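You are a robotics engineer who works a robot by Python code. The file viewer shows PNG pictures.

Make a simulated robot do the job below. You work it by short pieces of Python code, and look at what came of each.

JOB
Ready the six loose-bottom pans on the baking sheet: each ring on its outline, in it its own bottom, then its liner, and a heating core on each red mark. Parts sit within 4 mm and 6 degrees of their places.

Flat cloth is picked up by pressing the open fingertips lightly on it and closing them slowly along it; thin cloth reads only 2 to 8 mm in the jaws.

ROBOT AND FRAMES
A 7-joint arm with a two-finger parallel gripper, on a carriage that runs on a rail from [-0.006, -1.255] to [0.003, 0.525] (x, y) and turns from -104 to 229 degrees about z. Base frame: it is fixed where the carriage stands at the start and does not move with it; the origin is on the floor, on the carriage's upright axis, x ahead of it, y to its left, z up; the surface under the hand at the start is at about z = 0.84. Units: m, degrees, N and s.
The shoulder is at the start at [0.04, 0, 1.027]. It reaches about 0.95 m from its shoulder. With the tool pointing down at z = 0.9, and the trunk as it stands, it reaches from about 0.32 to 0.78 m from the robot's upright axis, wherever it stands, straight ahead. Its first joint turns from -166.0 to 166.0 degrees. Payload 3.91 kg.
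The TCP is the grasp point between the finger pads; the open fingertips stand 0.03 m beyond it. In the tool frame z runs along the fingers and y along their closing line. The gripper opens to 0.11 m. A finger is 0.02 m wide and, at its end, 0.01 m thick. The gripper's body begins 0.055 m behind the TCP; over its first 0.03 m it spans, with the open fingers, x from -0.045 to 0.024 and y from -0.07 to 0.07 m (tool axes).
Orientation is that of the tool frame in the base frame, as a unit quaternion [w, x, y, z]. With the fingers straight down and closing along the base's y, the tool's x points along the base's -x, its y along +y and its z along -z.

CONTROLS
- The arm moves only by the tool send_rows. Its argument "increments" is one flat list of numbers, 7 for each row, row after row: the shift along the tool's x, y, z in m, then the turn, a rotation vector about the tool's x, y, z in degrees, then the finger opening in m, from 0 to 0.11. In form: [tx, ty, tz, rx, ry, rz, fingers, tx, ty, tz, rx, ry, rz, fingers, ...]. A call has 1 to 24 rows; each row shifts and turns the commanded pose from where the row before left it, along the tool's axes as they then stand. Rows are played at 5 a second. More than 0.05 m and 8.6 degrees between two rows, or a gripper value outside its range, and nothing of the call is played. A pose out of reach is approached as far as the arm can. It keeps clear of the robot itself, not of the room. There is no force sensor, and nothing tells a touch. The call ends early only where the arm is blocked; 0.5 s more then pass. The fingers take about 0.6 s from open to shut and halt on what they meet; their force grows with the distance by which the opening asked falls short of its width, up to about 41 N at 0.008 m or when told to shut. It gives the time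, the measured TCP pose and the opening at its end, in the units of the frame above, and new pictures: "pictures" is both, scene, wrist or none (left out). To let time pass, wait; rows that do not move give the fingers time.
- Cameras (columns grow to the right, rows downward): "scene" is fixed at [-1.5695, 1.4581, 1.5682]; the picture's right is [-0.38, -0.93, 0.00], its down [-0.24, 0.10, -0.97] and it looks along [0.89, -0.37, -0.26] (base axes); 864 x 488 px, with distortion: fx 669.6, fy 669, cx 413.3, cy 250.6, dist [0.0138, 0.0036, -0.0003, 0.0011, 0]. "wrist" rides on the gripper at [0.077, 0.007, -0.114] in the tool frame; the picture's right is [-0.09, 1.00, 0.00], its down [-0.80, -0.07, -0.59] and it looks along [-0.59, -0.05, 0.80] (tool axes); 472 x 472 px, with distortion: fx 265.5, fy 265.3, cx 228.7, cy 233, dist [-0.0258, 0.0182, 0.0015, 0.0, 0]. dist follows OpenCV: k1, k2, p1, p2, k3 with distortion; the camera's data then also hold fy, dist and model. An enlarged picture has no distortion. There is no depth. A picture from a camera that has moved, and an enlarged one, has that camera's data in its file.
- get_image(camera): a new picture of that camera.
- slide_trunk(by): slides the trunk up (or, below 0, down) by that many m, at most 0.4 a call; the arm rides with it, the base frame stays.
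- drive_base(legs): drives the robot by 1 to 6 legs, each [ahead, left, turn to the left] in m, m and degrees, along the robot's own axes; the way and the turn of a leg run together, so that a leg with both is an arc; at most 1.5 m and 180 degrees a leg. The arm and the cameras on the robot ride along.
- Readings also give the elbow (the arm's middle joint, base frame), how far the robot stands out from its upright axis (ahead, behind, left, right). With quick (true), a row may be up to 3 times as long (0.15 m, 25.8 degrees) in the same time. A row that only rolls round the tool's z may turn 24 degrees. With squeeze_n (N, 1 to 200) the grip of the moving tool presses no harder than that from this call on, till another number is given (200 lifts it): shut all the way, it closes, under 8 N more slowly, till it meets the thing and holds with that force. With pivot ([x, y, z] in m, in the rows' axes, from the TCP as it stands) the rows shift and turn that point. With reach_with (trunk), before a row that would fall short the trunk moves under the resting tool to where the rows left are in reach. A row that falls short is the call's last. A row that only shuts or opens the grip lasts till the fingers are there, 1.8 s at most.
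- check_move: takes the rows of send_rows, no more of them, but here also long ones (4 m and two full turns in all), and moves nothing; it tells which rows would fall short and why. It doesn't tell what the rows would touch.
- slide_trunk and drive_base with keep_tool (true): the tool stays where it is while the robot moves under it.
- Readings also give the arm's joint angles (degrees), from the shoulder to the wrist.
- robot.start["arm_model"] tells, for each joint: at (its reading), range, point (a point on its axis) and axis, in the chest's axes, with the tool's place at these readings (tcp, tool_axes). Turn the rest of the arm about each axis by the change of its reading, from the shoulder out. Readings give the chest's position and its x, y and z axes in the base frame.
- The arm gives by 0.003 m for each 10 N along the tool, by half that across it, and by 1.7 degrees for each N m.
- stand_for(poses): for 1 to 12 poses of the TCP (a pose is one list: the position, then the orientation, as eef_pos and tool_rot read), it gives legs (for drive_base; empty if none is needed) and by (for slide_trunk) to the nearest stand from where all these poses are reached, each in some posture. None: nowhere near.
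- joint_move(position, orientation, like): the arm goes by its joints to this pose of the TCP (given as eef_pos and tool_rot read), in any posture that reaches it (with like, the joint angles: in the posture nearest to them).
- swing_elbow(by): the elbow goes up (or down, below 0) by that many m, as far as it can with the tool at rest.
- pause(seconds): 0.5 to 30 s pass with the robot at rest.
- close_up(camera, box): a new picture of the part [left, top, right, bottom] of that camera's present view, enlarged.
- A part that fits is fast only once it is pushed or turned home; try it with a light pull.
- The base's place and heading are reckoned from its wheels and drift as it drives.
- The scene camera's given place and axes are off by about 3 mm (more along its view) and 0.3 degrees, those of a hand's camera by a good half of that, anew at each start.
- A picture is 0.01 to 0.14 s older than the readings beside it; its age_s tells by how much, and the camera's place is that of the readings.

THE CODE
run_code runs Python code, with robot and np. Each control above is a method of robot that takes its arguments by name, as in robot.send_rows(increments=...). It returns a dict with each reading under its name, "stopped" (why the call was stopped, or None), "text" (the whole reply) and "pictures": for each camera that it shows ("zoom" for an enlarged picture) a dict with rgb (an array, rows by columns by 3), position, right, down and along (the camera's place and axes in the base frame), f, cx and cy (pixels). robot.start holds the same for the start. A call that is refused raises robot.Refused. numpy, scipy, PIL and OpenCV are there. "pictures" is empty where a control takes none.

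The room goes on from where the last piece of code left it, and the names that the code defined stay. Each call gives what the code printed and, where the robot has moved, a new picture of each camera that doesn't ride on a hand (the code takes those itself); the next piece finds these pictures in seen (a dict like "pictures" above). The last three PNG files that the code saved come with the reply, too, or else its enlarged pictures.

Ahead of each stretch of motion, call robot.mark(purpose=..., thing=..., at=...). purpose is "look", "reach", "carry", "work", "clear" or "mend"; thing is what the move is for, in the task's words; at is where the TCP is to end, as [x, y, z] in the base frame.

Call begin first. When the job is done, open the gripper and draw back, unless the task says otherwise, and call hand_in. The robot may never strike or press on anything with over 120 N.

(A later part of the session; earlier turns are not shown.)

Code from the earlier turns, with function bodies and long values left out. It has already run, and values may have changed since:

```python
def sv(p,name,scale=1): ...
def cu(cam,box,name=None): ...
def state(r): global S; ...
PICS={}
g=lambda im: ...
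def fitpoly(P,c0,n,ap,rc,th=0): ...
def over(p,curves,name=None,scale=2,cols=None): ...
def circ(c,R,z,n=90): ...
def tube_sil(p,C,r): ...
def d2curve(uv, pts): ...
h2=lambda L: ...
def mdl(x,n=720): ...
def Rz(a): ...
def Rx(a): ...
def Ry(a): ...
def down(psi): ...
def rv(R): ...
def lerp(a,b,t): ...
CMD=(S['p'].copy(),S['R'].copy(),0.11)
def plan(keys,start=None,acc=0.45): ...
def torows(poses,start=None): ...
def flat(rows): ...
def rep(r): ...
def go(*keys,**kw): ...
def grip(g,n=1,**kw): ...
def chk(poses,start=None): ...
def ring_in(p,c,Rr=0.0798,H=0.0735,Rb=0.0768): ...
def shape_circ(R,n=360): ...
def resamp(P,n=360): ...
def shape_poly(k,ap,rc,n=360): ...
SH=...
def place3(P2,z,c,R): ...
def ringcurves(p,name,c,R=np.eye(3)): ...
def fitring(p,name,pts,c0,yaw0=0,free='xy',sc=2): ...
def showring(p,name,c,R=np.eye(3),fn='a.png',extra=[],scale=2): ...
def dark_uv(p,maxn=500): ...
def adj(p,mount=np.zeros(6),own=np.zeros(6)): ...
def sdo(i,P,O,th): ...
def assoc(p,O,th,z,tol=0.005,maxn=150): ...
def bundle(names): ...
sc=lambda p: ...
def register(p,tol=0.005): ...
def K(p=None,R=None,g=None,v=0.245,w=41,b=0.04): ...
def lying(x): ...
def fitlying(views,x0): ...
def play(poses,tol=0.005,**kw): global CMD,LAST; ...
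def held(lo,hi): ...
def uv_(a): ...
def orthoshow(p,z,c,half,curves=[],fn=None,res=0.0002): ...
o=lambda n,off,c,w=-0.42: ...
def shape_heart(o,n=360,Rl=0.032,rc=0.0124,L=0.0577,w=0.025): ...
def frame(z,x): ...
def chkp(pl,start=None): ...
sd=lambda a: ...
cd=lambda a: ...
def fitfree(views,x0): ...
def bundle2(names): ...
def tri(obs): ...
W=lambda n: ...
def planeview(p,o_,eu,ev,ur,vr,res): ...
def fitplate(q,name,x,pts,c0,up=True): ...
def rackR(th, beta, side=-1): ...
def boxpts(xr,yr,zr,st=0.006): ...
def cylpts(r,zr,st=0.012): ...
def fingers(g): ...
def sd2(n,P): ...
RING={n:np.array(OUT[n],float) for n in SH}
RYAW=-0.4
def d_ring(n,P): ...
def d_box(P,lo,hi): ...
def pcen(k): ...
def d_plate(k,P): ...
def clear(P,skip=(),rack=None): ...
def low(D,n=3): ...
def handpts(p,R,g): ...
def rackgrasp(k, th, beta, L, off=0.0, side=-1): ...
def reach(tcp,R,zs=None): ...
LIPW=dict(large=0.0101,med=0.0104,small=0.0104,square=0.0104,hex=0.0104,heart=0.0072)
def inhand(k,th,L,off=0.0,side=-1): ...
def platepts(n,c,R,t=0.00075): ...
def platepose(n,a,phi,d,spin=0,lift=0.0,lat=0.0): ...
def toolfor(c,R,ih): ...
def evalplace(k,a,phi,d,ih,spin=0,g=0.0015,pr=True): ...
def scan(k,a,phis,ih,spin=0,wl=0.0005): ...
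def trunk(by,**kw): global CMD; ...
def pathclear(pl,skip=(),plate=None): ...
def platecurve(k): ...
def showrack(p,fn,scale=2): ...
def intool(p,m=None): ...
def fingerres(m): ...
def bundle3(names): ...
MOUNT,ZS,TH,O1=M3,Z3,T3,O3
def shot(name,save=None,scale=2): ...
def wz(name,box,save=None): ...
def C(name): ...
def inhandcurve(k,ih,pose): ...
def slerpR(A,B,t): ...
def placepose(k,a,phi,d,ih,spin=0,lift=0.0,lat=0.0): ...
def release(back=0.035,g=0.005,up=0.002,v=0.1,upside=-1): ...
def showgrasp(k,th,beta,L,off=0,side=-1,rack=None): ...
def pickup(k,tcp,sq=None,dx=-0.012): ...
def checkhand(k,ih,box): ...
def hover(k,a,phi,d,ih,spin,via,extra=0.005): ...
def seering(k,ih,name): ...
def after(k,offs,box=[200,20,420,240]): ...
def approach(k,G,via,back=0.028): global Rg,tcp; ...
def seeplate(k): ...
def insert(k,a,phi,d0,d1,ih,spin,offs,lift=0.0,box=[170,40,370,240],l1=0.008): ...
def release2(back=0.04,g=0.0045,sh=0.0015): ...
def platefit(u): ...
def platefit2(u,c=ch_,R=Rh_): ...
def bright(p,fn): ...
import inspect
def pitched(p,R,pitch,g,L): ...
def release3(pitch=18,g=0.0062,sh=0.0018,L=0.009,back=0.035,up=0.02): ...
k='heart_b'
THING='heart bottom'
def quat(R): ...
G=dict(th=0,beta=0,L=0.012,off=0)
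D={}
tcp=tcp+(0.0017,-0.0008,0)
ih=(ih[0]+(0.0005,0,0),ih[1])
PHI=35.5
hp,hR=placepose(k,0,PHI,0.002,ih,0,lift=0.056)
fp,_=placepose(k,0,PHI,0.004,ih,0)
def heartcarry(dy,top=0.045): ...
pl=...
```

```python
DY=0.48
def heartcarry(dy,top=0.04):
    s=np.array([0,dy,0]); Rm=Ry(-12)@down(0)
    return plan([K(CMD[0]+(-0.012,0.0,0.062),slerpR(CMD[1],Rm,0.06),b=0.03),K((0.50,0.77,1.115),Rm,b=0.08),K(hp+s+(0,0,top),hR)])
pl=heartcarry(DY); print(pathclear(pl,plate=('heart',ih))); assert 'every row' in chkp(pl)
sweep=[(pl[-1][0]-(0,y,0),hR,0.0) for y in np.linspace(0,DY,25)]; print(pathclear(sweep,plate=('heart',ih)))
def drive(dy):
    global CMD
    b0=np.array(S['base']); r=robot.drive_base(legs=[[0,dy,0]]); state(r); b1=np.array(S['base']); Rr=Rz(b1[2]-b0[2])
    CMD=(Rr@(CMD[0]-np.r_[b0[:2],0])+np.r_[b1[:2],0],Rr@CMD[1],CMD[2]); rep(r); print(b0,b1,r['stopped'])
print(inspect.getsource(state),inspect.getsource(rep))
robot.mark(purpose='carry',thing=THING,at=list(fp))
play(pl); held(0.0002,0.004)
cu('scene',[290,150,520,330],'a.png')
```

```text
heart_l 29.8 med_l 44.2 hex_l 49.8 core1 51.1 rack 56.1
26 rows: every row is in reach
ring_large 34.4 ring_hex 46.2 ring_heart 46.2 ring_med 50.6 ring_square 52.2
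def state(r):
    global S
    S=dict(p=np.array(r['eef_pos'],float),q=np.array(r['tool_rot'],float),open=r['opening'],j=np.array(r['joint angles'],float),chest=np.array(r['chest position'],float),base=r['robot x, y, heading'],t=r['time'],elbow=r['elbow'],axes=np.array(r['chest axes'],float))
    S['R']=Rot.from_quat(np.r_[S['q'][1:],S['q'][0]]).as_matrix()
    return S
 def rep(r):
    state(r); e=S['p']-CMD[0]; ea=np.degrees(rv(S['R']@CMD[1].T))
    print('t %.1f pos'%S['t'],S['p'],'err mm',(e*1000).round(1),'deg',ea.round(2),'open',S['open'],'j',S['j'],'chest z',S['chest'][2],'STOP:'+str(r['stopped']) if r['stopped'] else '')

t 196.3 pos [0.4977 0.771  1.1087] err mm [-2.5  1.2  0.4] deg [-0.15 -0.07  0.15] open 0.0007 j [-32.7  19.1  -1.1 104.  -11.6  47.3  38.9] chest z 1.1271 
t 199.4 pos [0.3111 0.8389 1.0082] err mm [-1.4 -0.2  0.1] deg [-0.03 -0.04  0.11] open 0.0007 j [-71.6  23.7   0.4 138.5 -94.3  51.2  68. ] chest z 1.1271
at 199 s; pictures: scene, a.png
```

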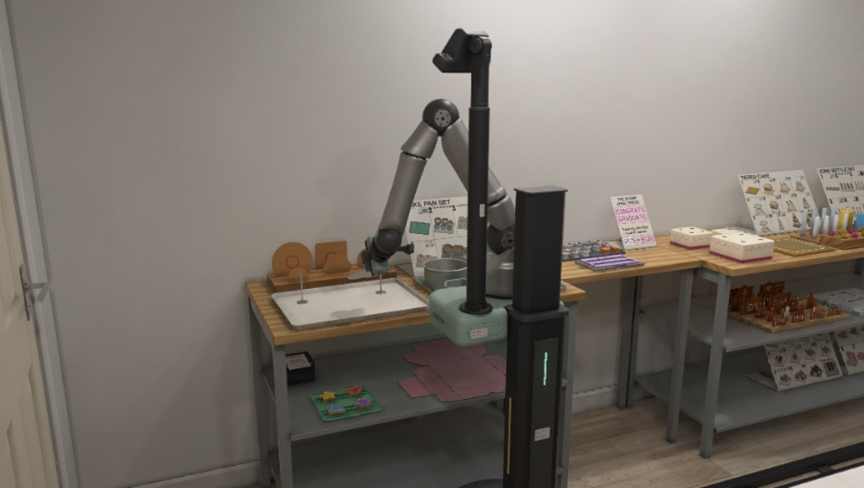

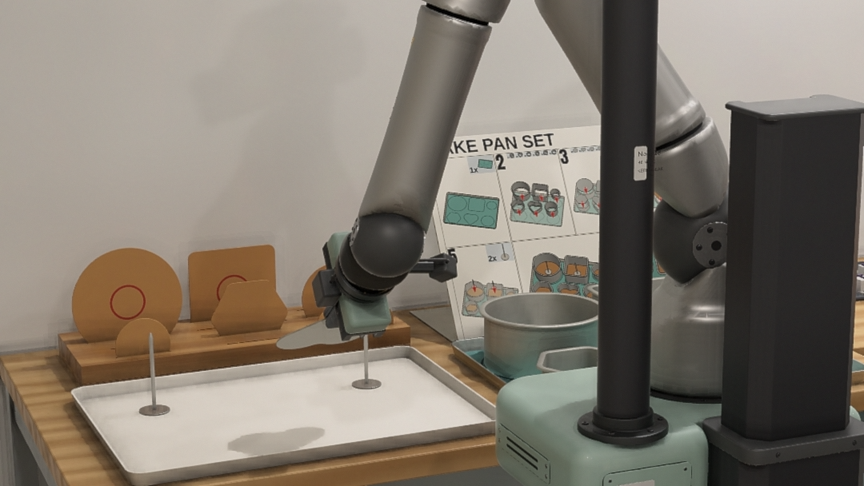

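```python
drive(-DY); held(0.0002,0.004)
print(CMD)
seering(k,ih,'h_'+k)
orthoshow(C('h_'+k),ZS,RING['heart']+(-0.02,0),0.08,[o('heart',0.0012,RING['heart']),o('heart',-0.0072,RING['heart'])],'c.png',res=0.00016);
```

```text
t 202.3 pos [0.3096 0.3564 1.0087] err mm [-4.5 -0.4  0.6] deg [0.22 0.14 0.17] open 0.0007 j [-71.6  23.7   0.4 138.4 -94.2  51.1  68. ] chest z 1.1254 
[0.0003 0.5227 0.2   ] [ 0.0008  0.0415 -0.    ] None
(array([0.3141, 0.3568, 1.0081]), array([[-0.0105, -0.5807,  0.8141],
       [-0.9999,  0.0061, -0.0085],
       [ 0.    , -0.8141, -0.5807]]), 0.0)
at 202 s; pictures: scene, a.png, b.png, c.png
```

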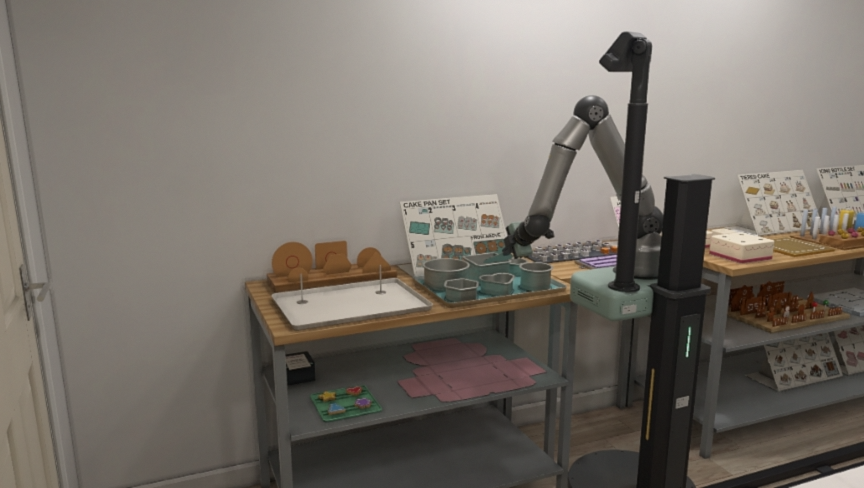

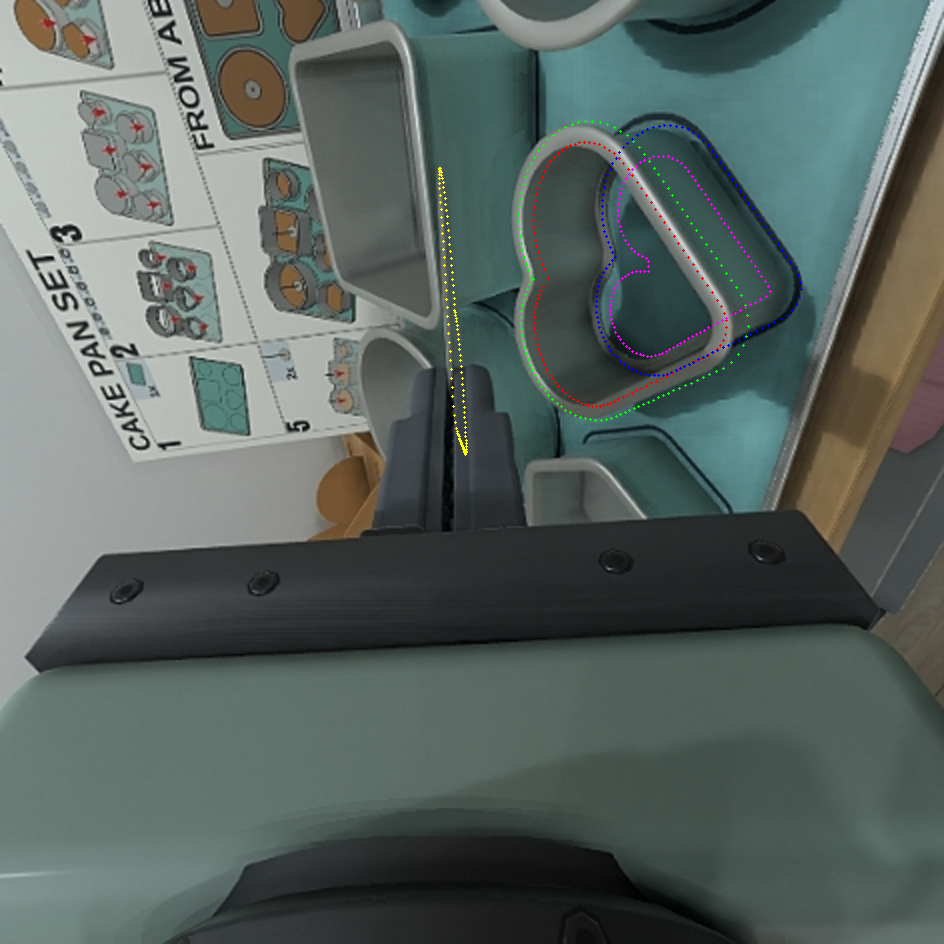

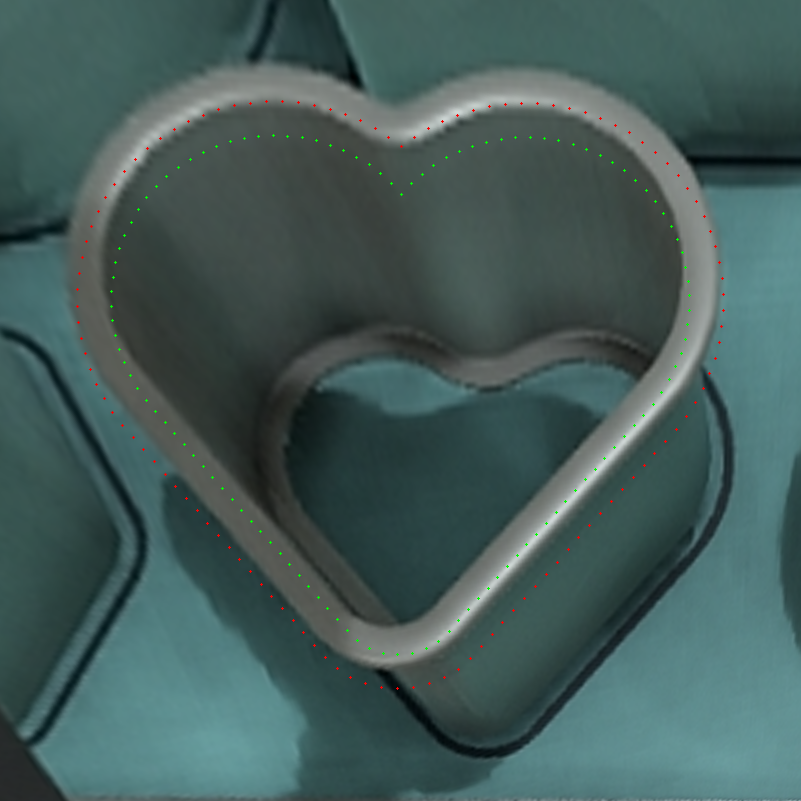

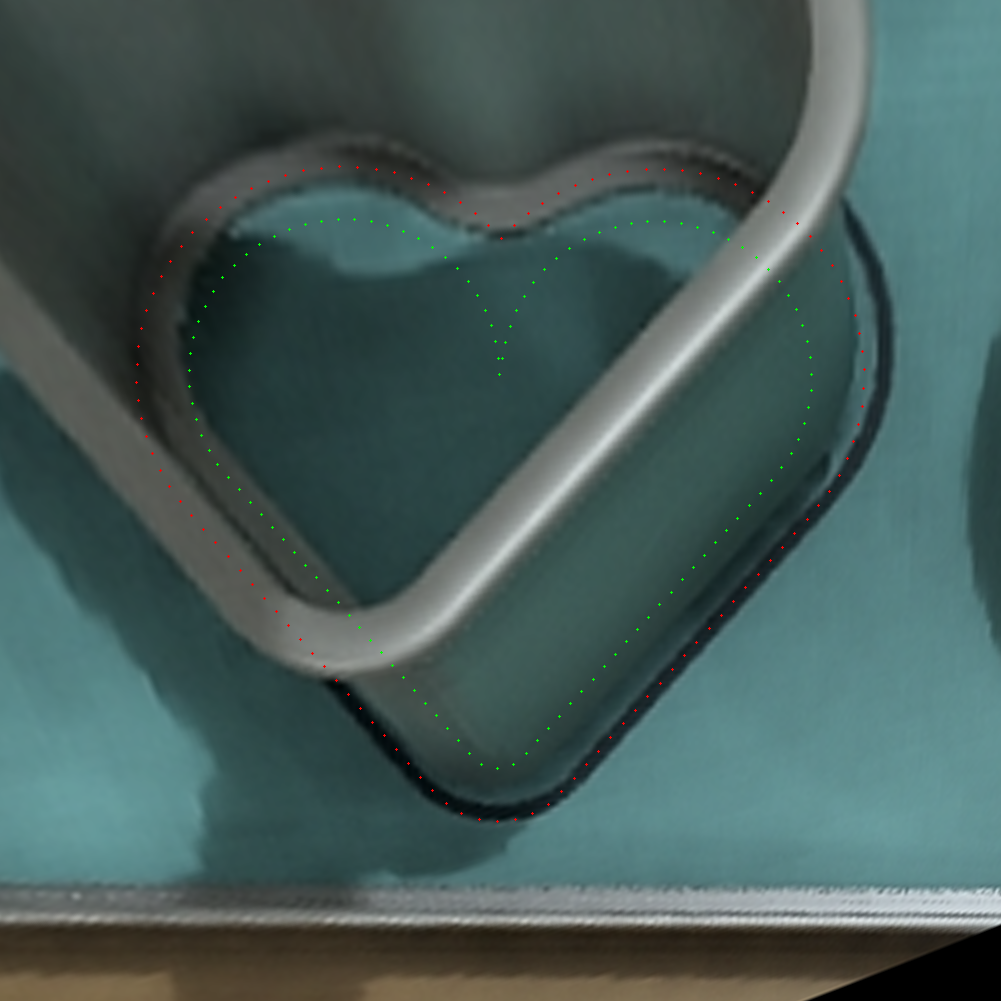

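```python
offs=np.array([0.0053,0.0011,0])
hp,hR=placepose(k,0,PHI,0.0015,ih,0,lift=0.055)
go(K(hp+offs,hR,v=0.12))
shot('h2_'+k); p=C('h2_'+k); cen=RING['heart']+offs[:2]
showring(p,'heart',(*cen,ZS),Rz(RYAW),fn='a.png',extra=[inhandcurve(k,ih,CMD)[::3]])
orthoshow(p,ZS+0.0485,RING['heart']+(-0.015,0),0.08,[o('heart',0.0076,cen),o('heart',0.0008,cen)],'b.png')
orthoshow(p,ZS,RING['heart']+(-0.015,0),0.08,[o('heart',0.0012,cen),o('heart',-0.0072,cen)],'c.png',res=0.00016);
```

```text
t 203.9 pos [0.3141 0.3598 0.9668] err mm [-3.2 -0.4 -0.3] deg [ 0.22  0.14 -0.03] open 0.0007 j [-71.3  31.2   0.4 137.1 -99.4  51.8  75.8] chest z 1.1254
at 204 s; pictures: scene, a.png, b.png, c.png
```

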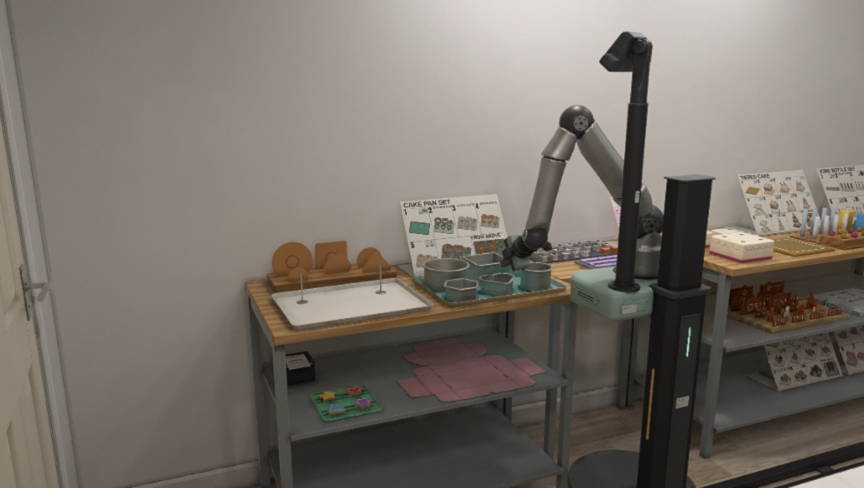

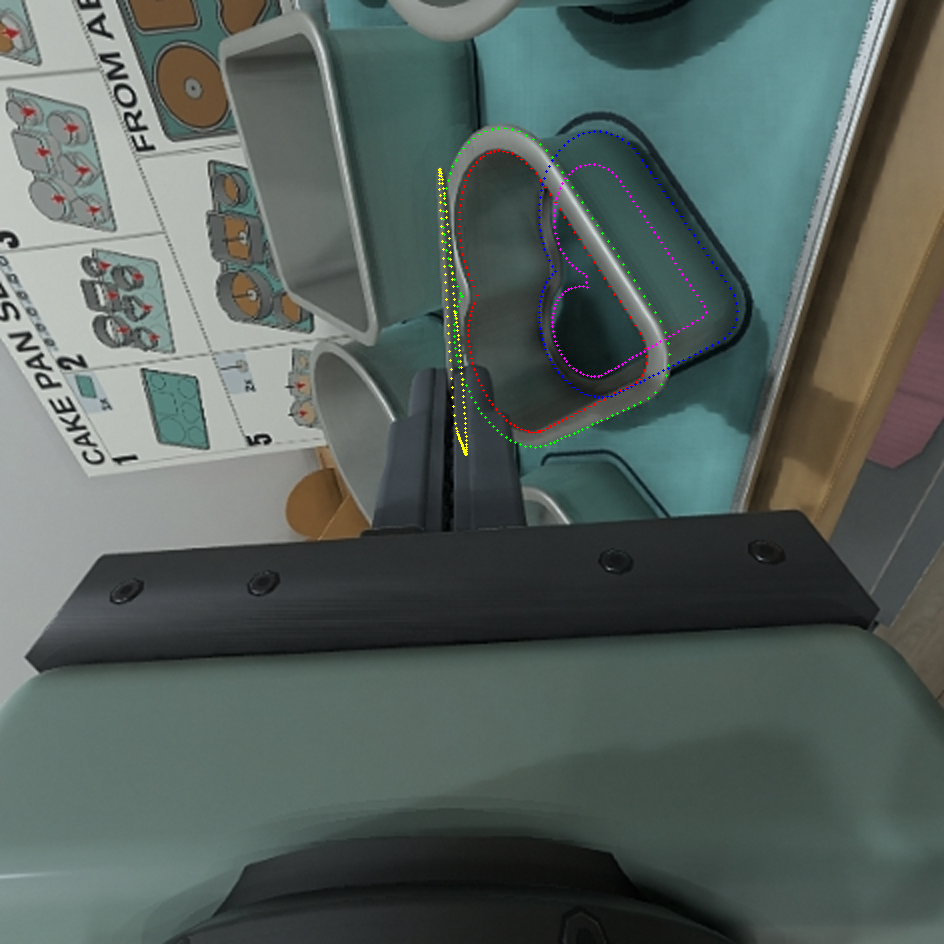

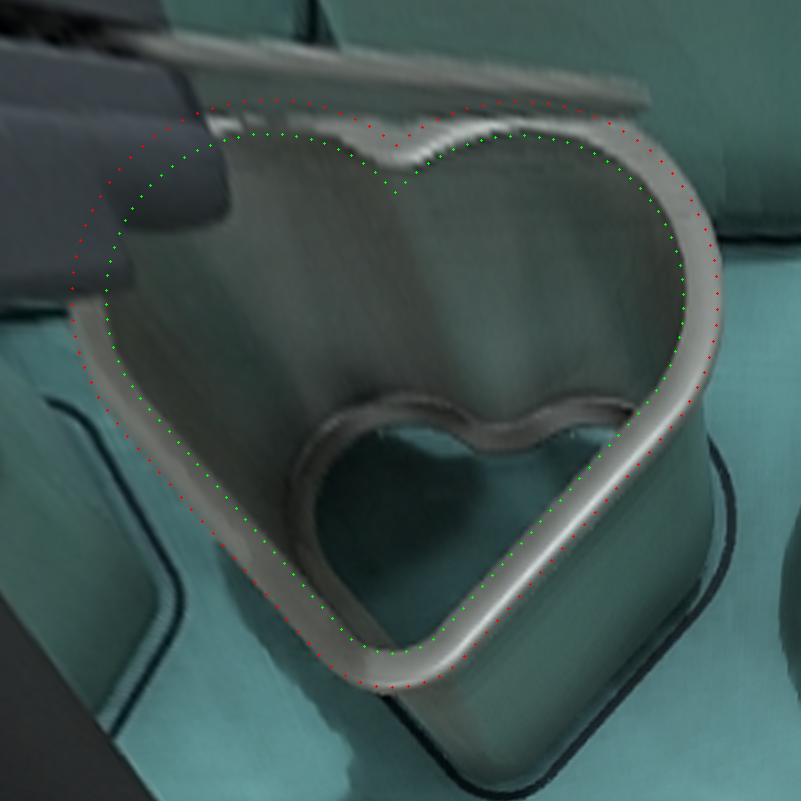

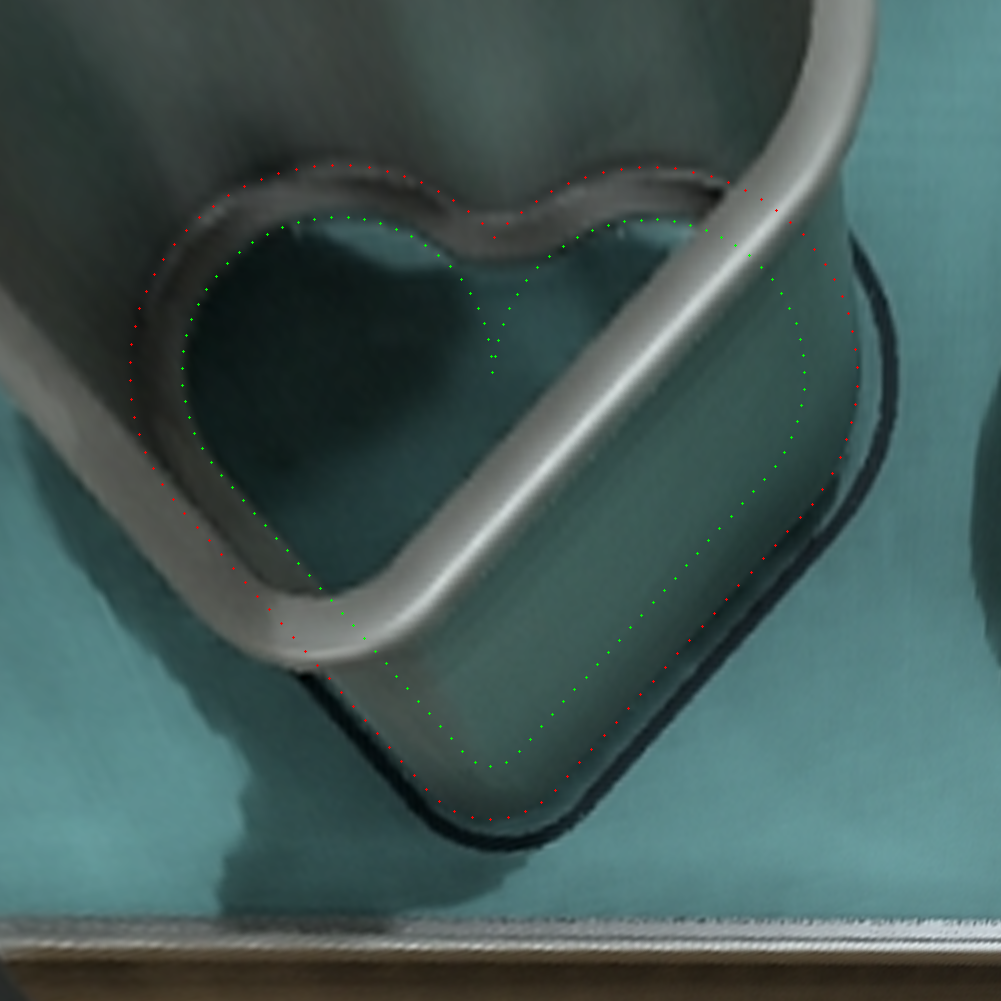

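```python
offs=np.array([0.0053,0.0009,0])
def seelip(k,ih,offs,box,c0=None,half=0.08):
    n=k[:-2]; cen=np.r_[RING[n]+offs[:2],ZS]
    orthoshow(C('p_'+k),ZS,cen[:2] if c0 is None else c0,half,[o(n,0.0012,cen[:2]),o(n,-LIPW[n],cen[:2])],'c.png',res=half/500)
    wz('z1',box); p=C('z1'); c=CMD[0]+CMD[1]@ih[0]; Rp=CMD[1]@ih[1]
    over(p,[place3(SH[n](-LIPW[n]),0.0012,cen,Rz(RYAW)),place3(SH[n](0),0.0012,cen,Rz(RYAW)),place3(SH[n](-0.0013),-0.0009,c,Rp)],'b.png',2)
insert(k,0,PHI,0.0015,0.0038,ih,0,offs,lift=0.0005)
seelip(k,ih,offs,[180,90,290,200],c0=RING['heart']+(-0.015,0))
```

```text
6 rows: every row is in reach
t 205.5 pos [0.3166 0.3619 0.9138] err mm [-3.   1.9  1.2] deg [ 0.08 -0.22 -0.11] open 0.0007 j [ -70.8   40.9    0.6  135.1 -105.5   53.8   85.3] chest z 1.1267
at 206 s; pictures: scene, a.png, c.png, b.png
```

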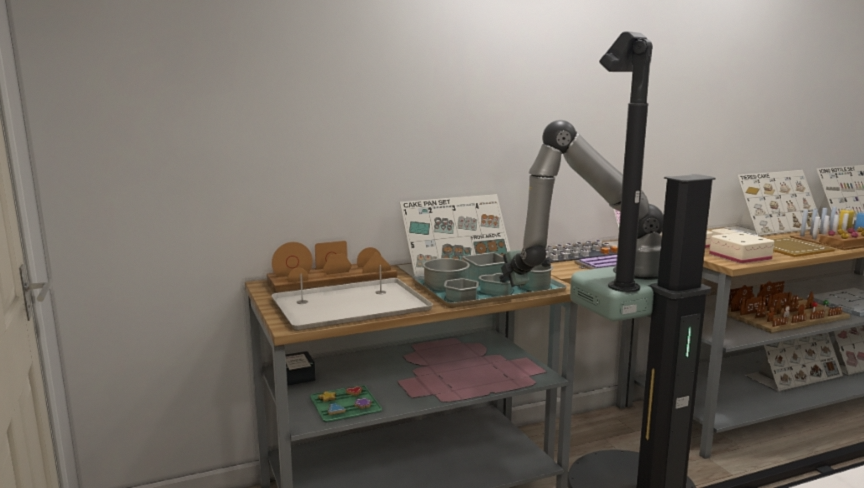

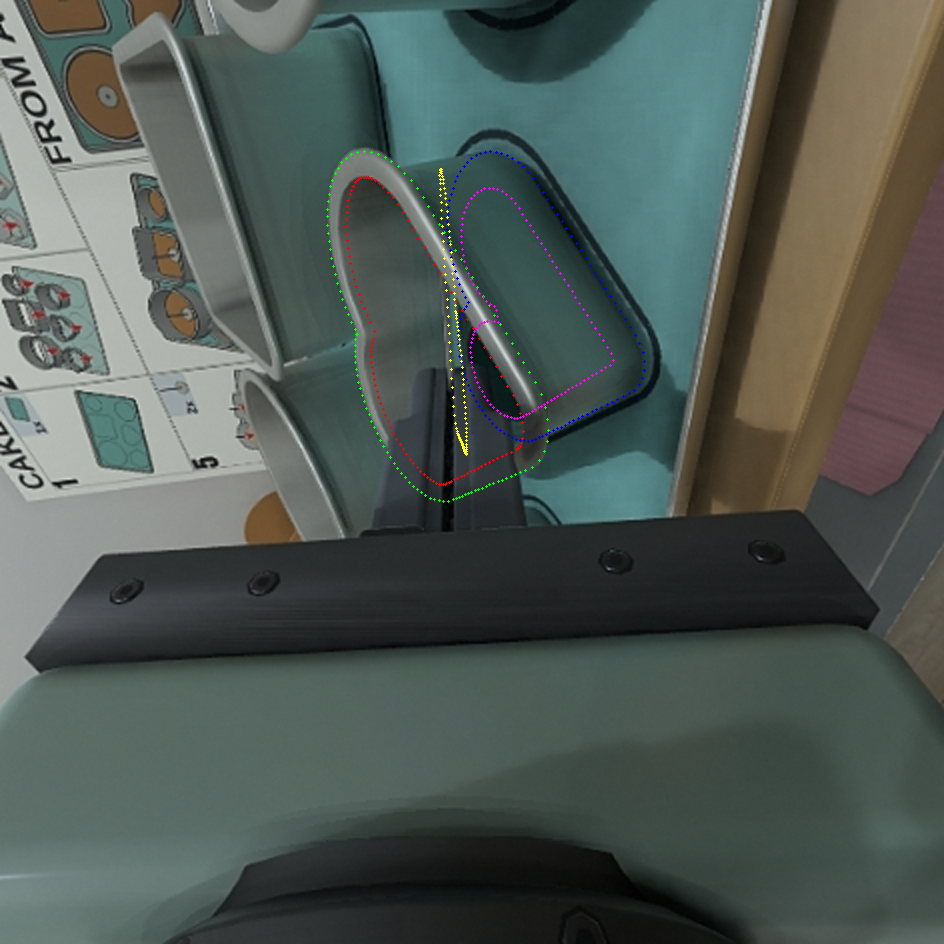

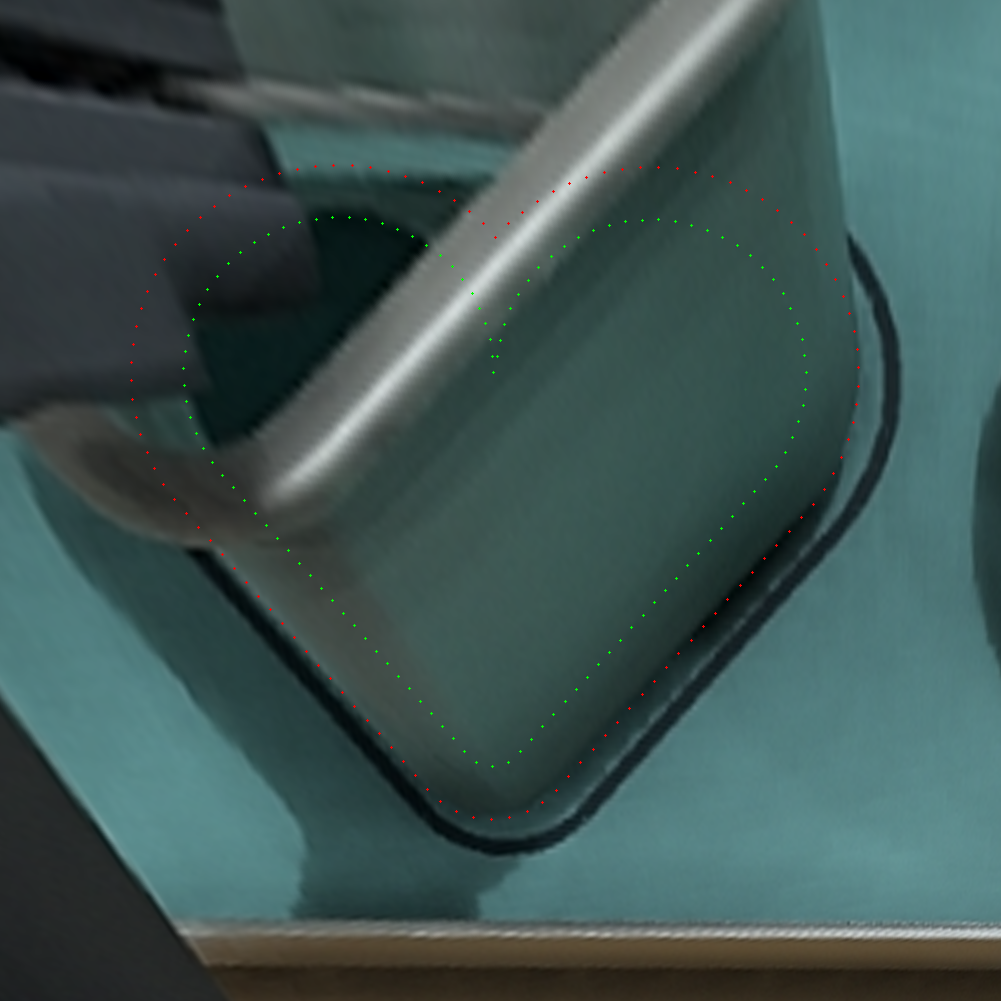

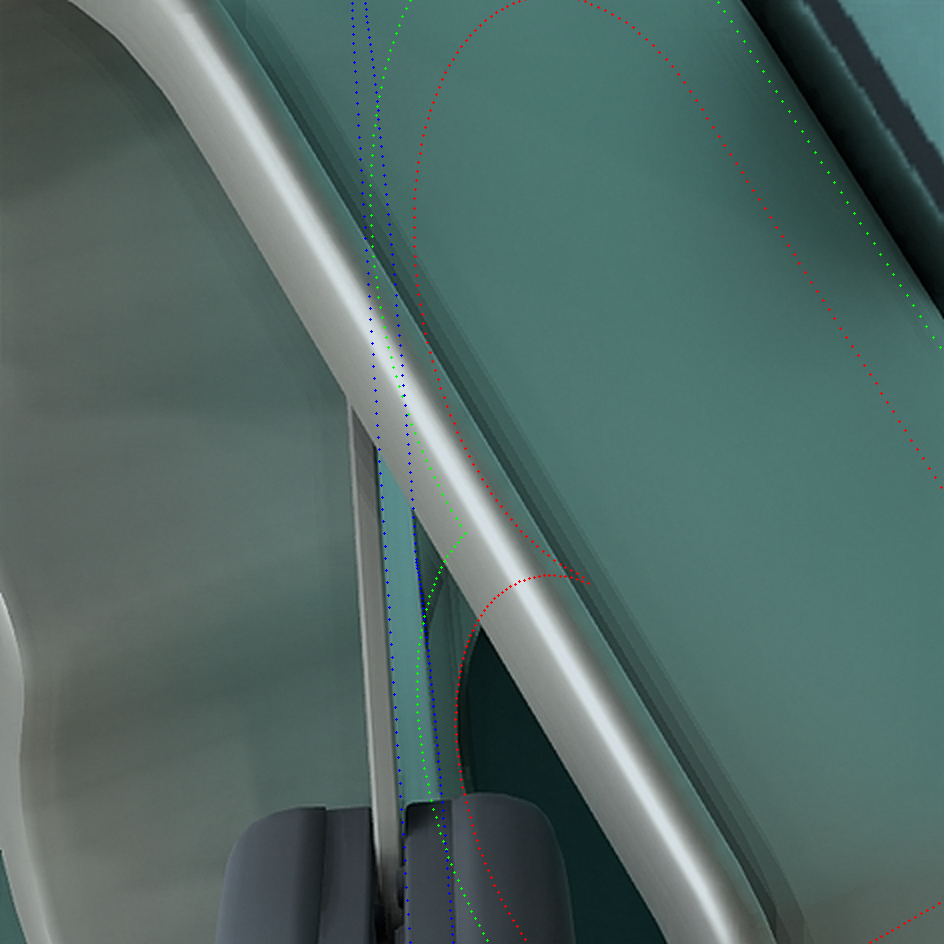

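```python
release3(pitch=15,g=0.006,sh=0.0015,L=0.011,back=0.035,up=0.03)
after(k,offs,box=[190,40,390,240])
orthoshow(C('r_'+k),ZS+0.003,RING['heart']+(-0.015,0),0.08,[o('heart',-0.0013,RING['heart']+offs[:2])],'c.png',res=0.00016);
```

```text
t 206.4 pos [0.3166 0.3608 0.9145] err mm [-3.9  0.8  0.6] deg [ 0.08 -0.22 -0.11] open 0.0057 j [ -70.8   40.8    0.6  135.2 -105.5   53.8   85.2] chest z 1.1267 
t 208.2 pos [0.2978 0.3598 0.9748] err mm [-4.4 -0.3  0.8] deg [ 0.03 -0.01  0.32] open 0.0057 j [-64.7  23.9   4.  136.5 -86.8  37.9  58.2] chest z 1.1267
at 209 s; pictures: scene, a.png, b.png, c.png
```

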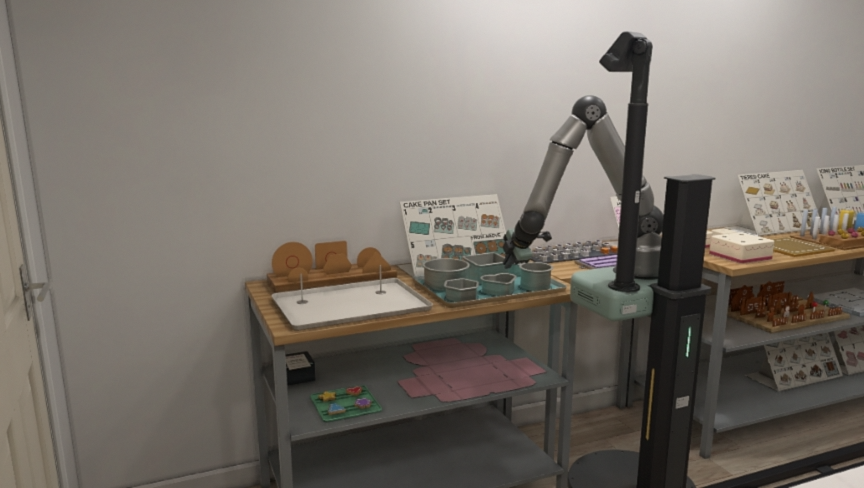

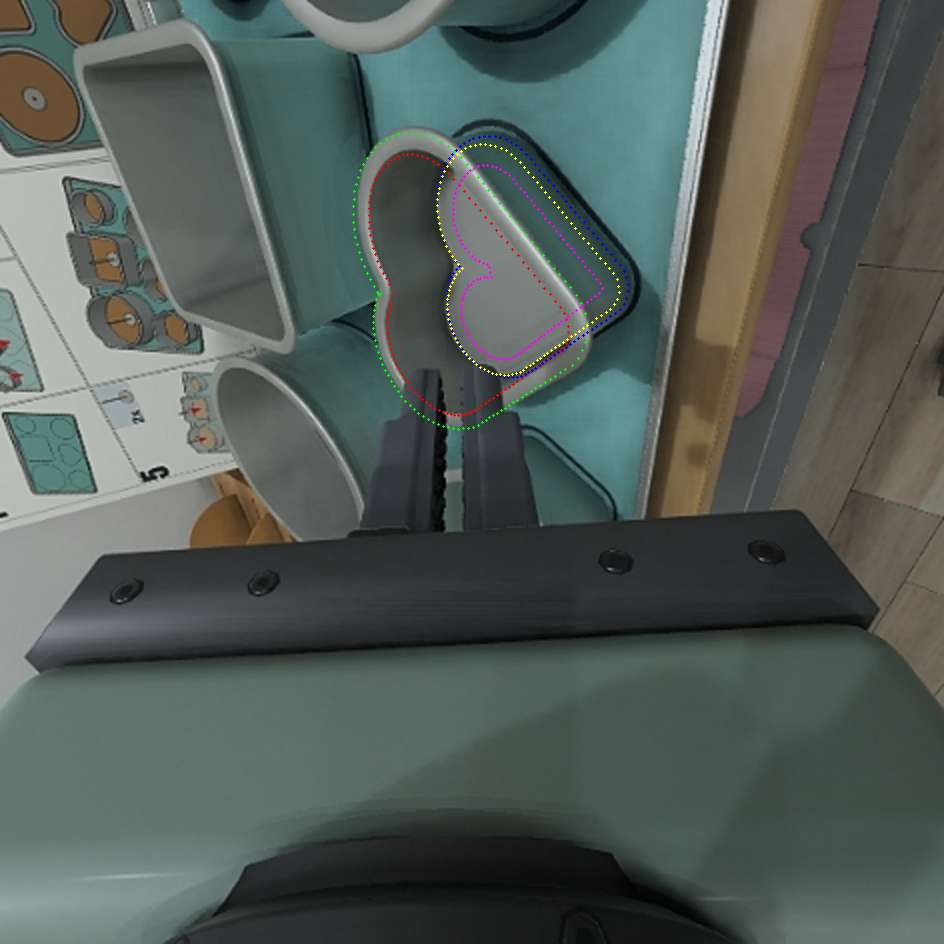

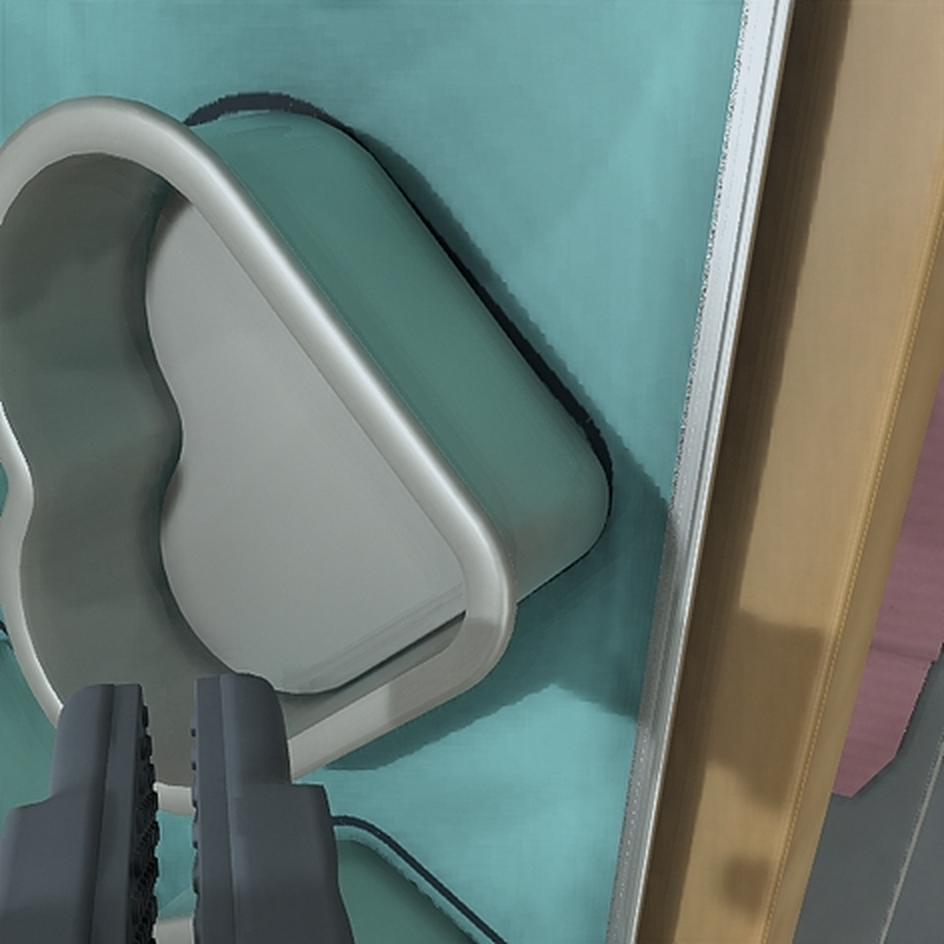

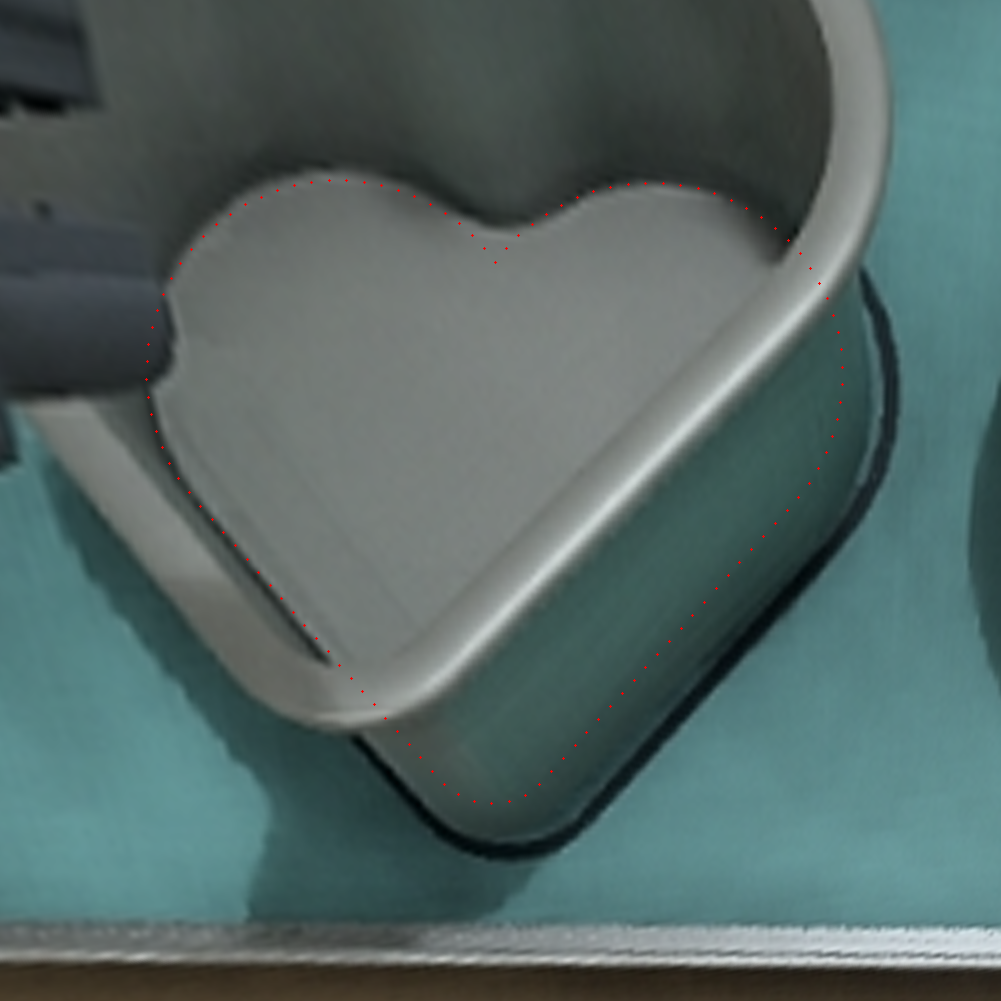

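```python
wz('hz',[165,50,325,210]); p=C('hz'); c0=RING['heart']+(-0.015,0)
def o2(n,off,c,yaw=0): return place3(SH[n](off),0,np.r_[c,0],Rz(RYAW+yaw))[::4,:2]
cen=RING['heart']+offs[:2]
orthoshow(p,ZS+0.0485,c0,0.08,[o2('heart',0.0076,cen),o2('heart',0.0008,cen)],'a.png',res=0.00016)
orthoshow(p,ZS+0.003,c0,0.08,[o2('heart',-0.0013,cen)],'b.png',res=0.00016)
cu('scene',[470,262,525,300],'c.png');
```

```text
at 213 s; pictures: a.png, b.png, c.png
```

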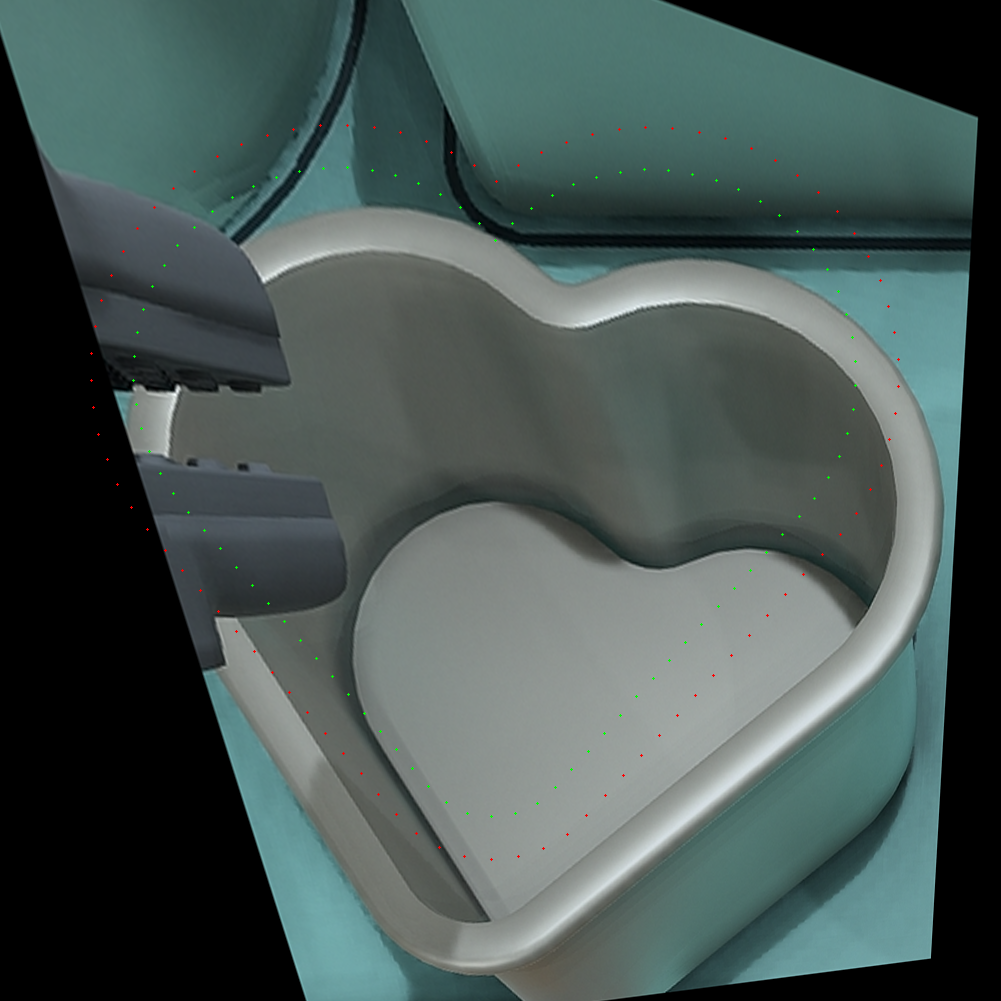

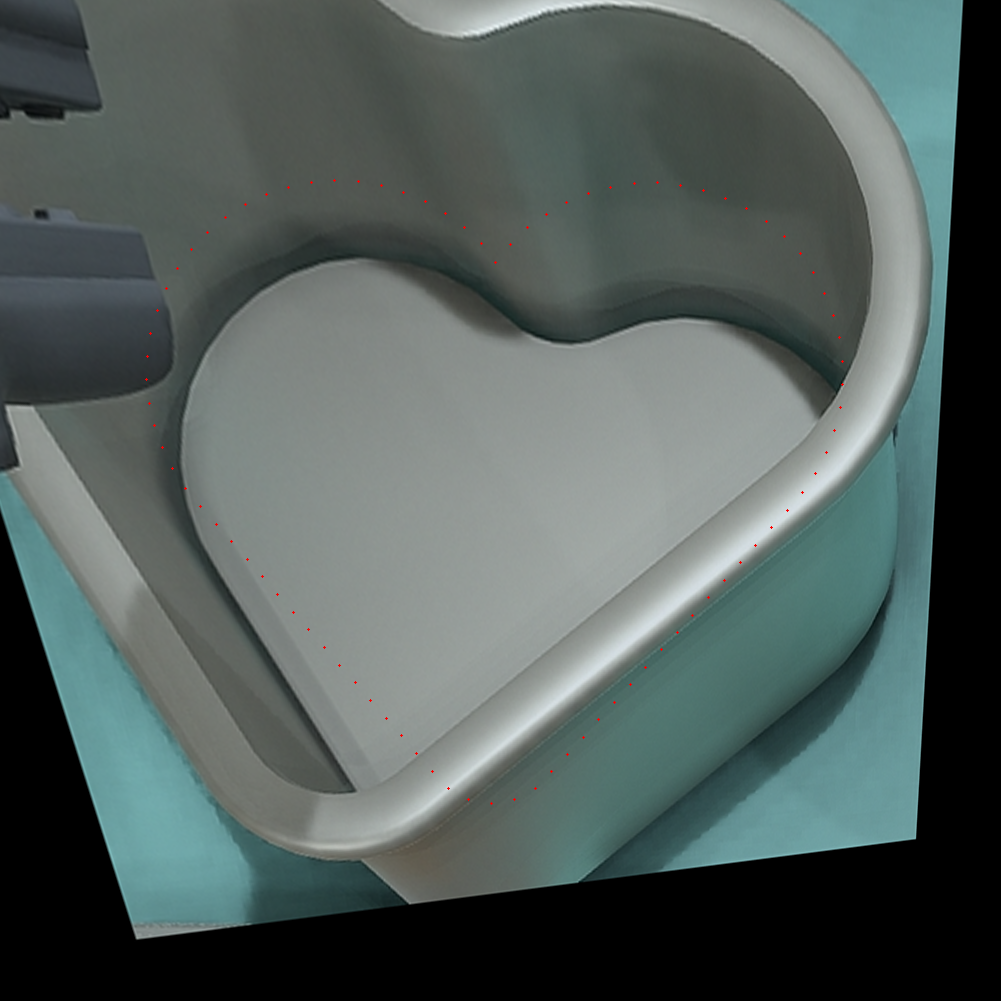

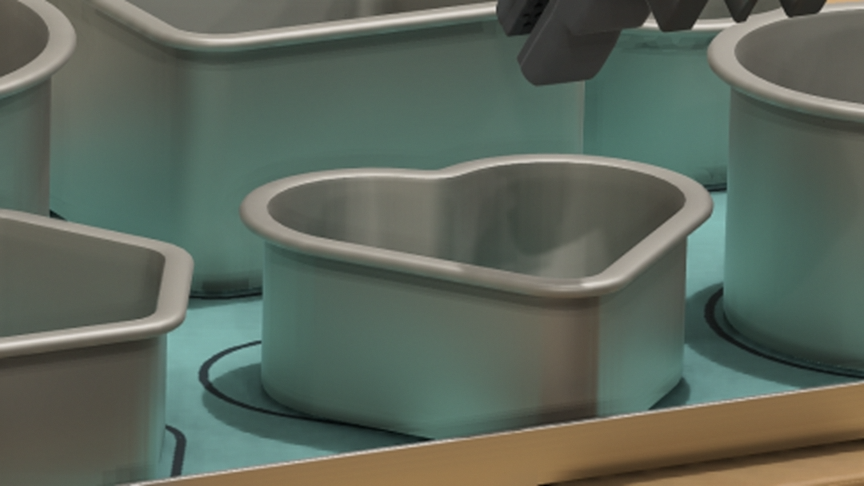

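```python
shot('hc1'); p=C('hc1'); c0=RING['heart']+(-0.03,-0.005)
orthoshow(p,ZS+0.0485,c0,0.09,[o2('heart',0.0076,cen),o2('heart',0.0008,cen)],'a.png',res=0.0002)
sv(p,'b.png',2); print({k_:v for k_,v in PICS['hc1'].items() if k_ not in('rgb','cmd')})
```

```text
{'position': array([0.2212, 0.2831, 1.0591]), 'right': array([-0.7678,  0.0905, -0.6344]), 'down': array([-0.3212,  0.8023,  0.5031]), 'along': array([ 0.5544,  0.5901, -0.5869]), 'f': 265.5, 'cx': 228.7, 'cy': 233.0, 'fy': 265.3, 'dist': array([-0.0258,  0.0182,  0.0015,  0.    ,  0.    ]), 'model': 'radial', 'age_s': 0.03, 'tp': array([0.2978, 0.3598, 0.9748]), 'tR': array([[-0.0013, -0.7715,  0.6362],
       [-1.    ,  0.0013, -0.0005],
       [-0.0005, -0.6362, -0.7715]])}
at 214 s; pictures: a.png, b.png
```

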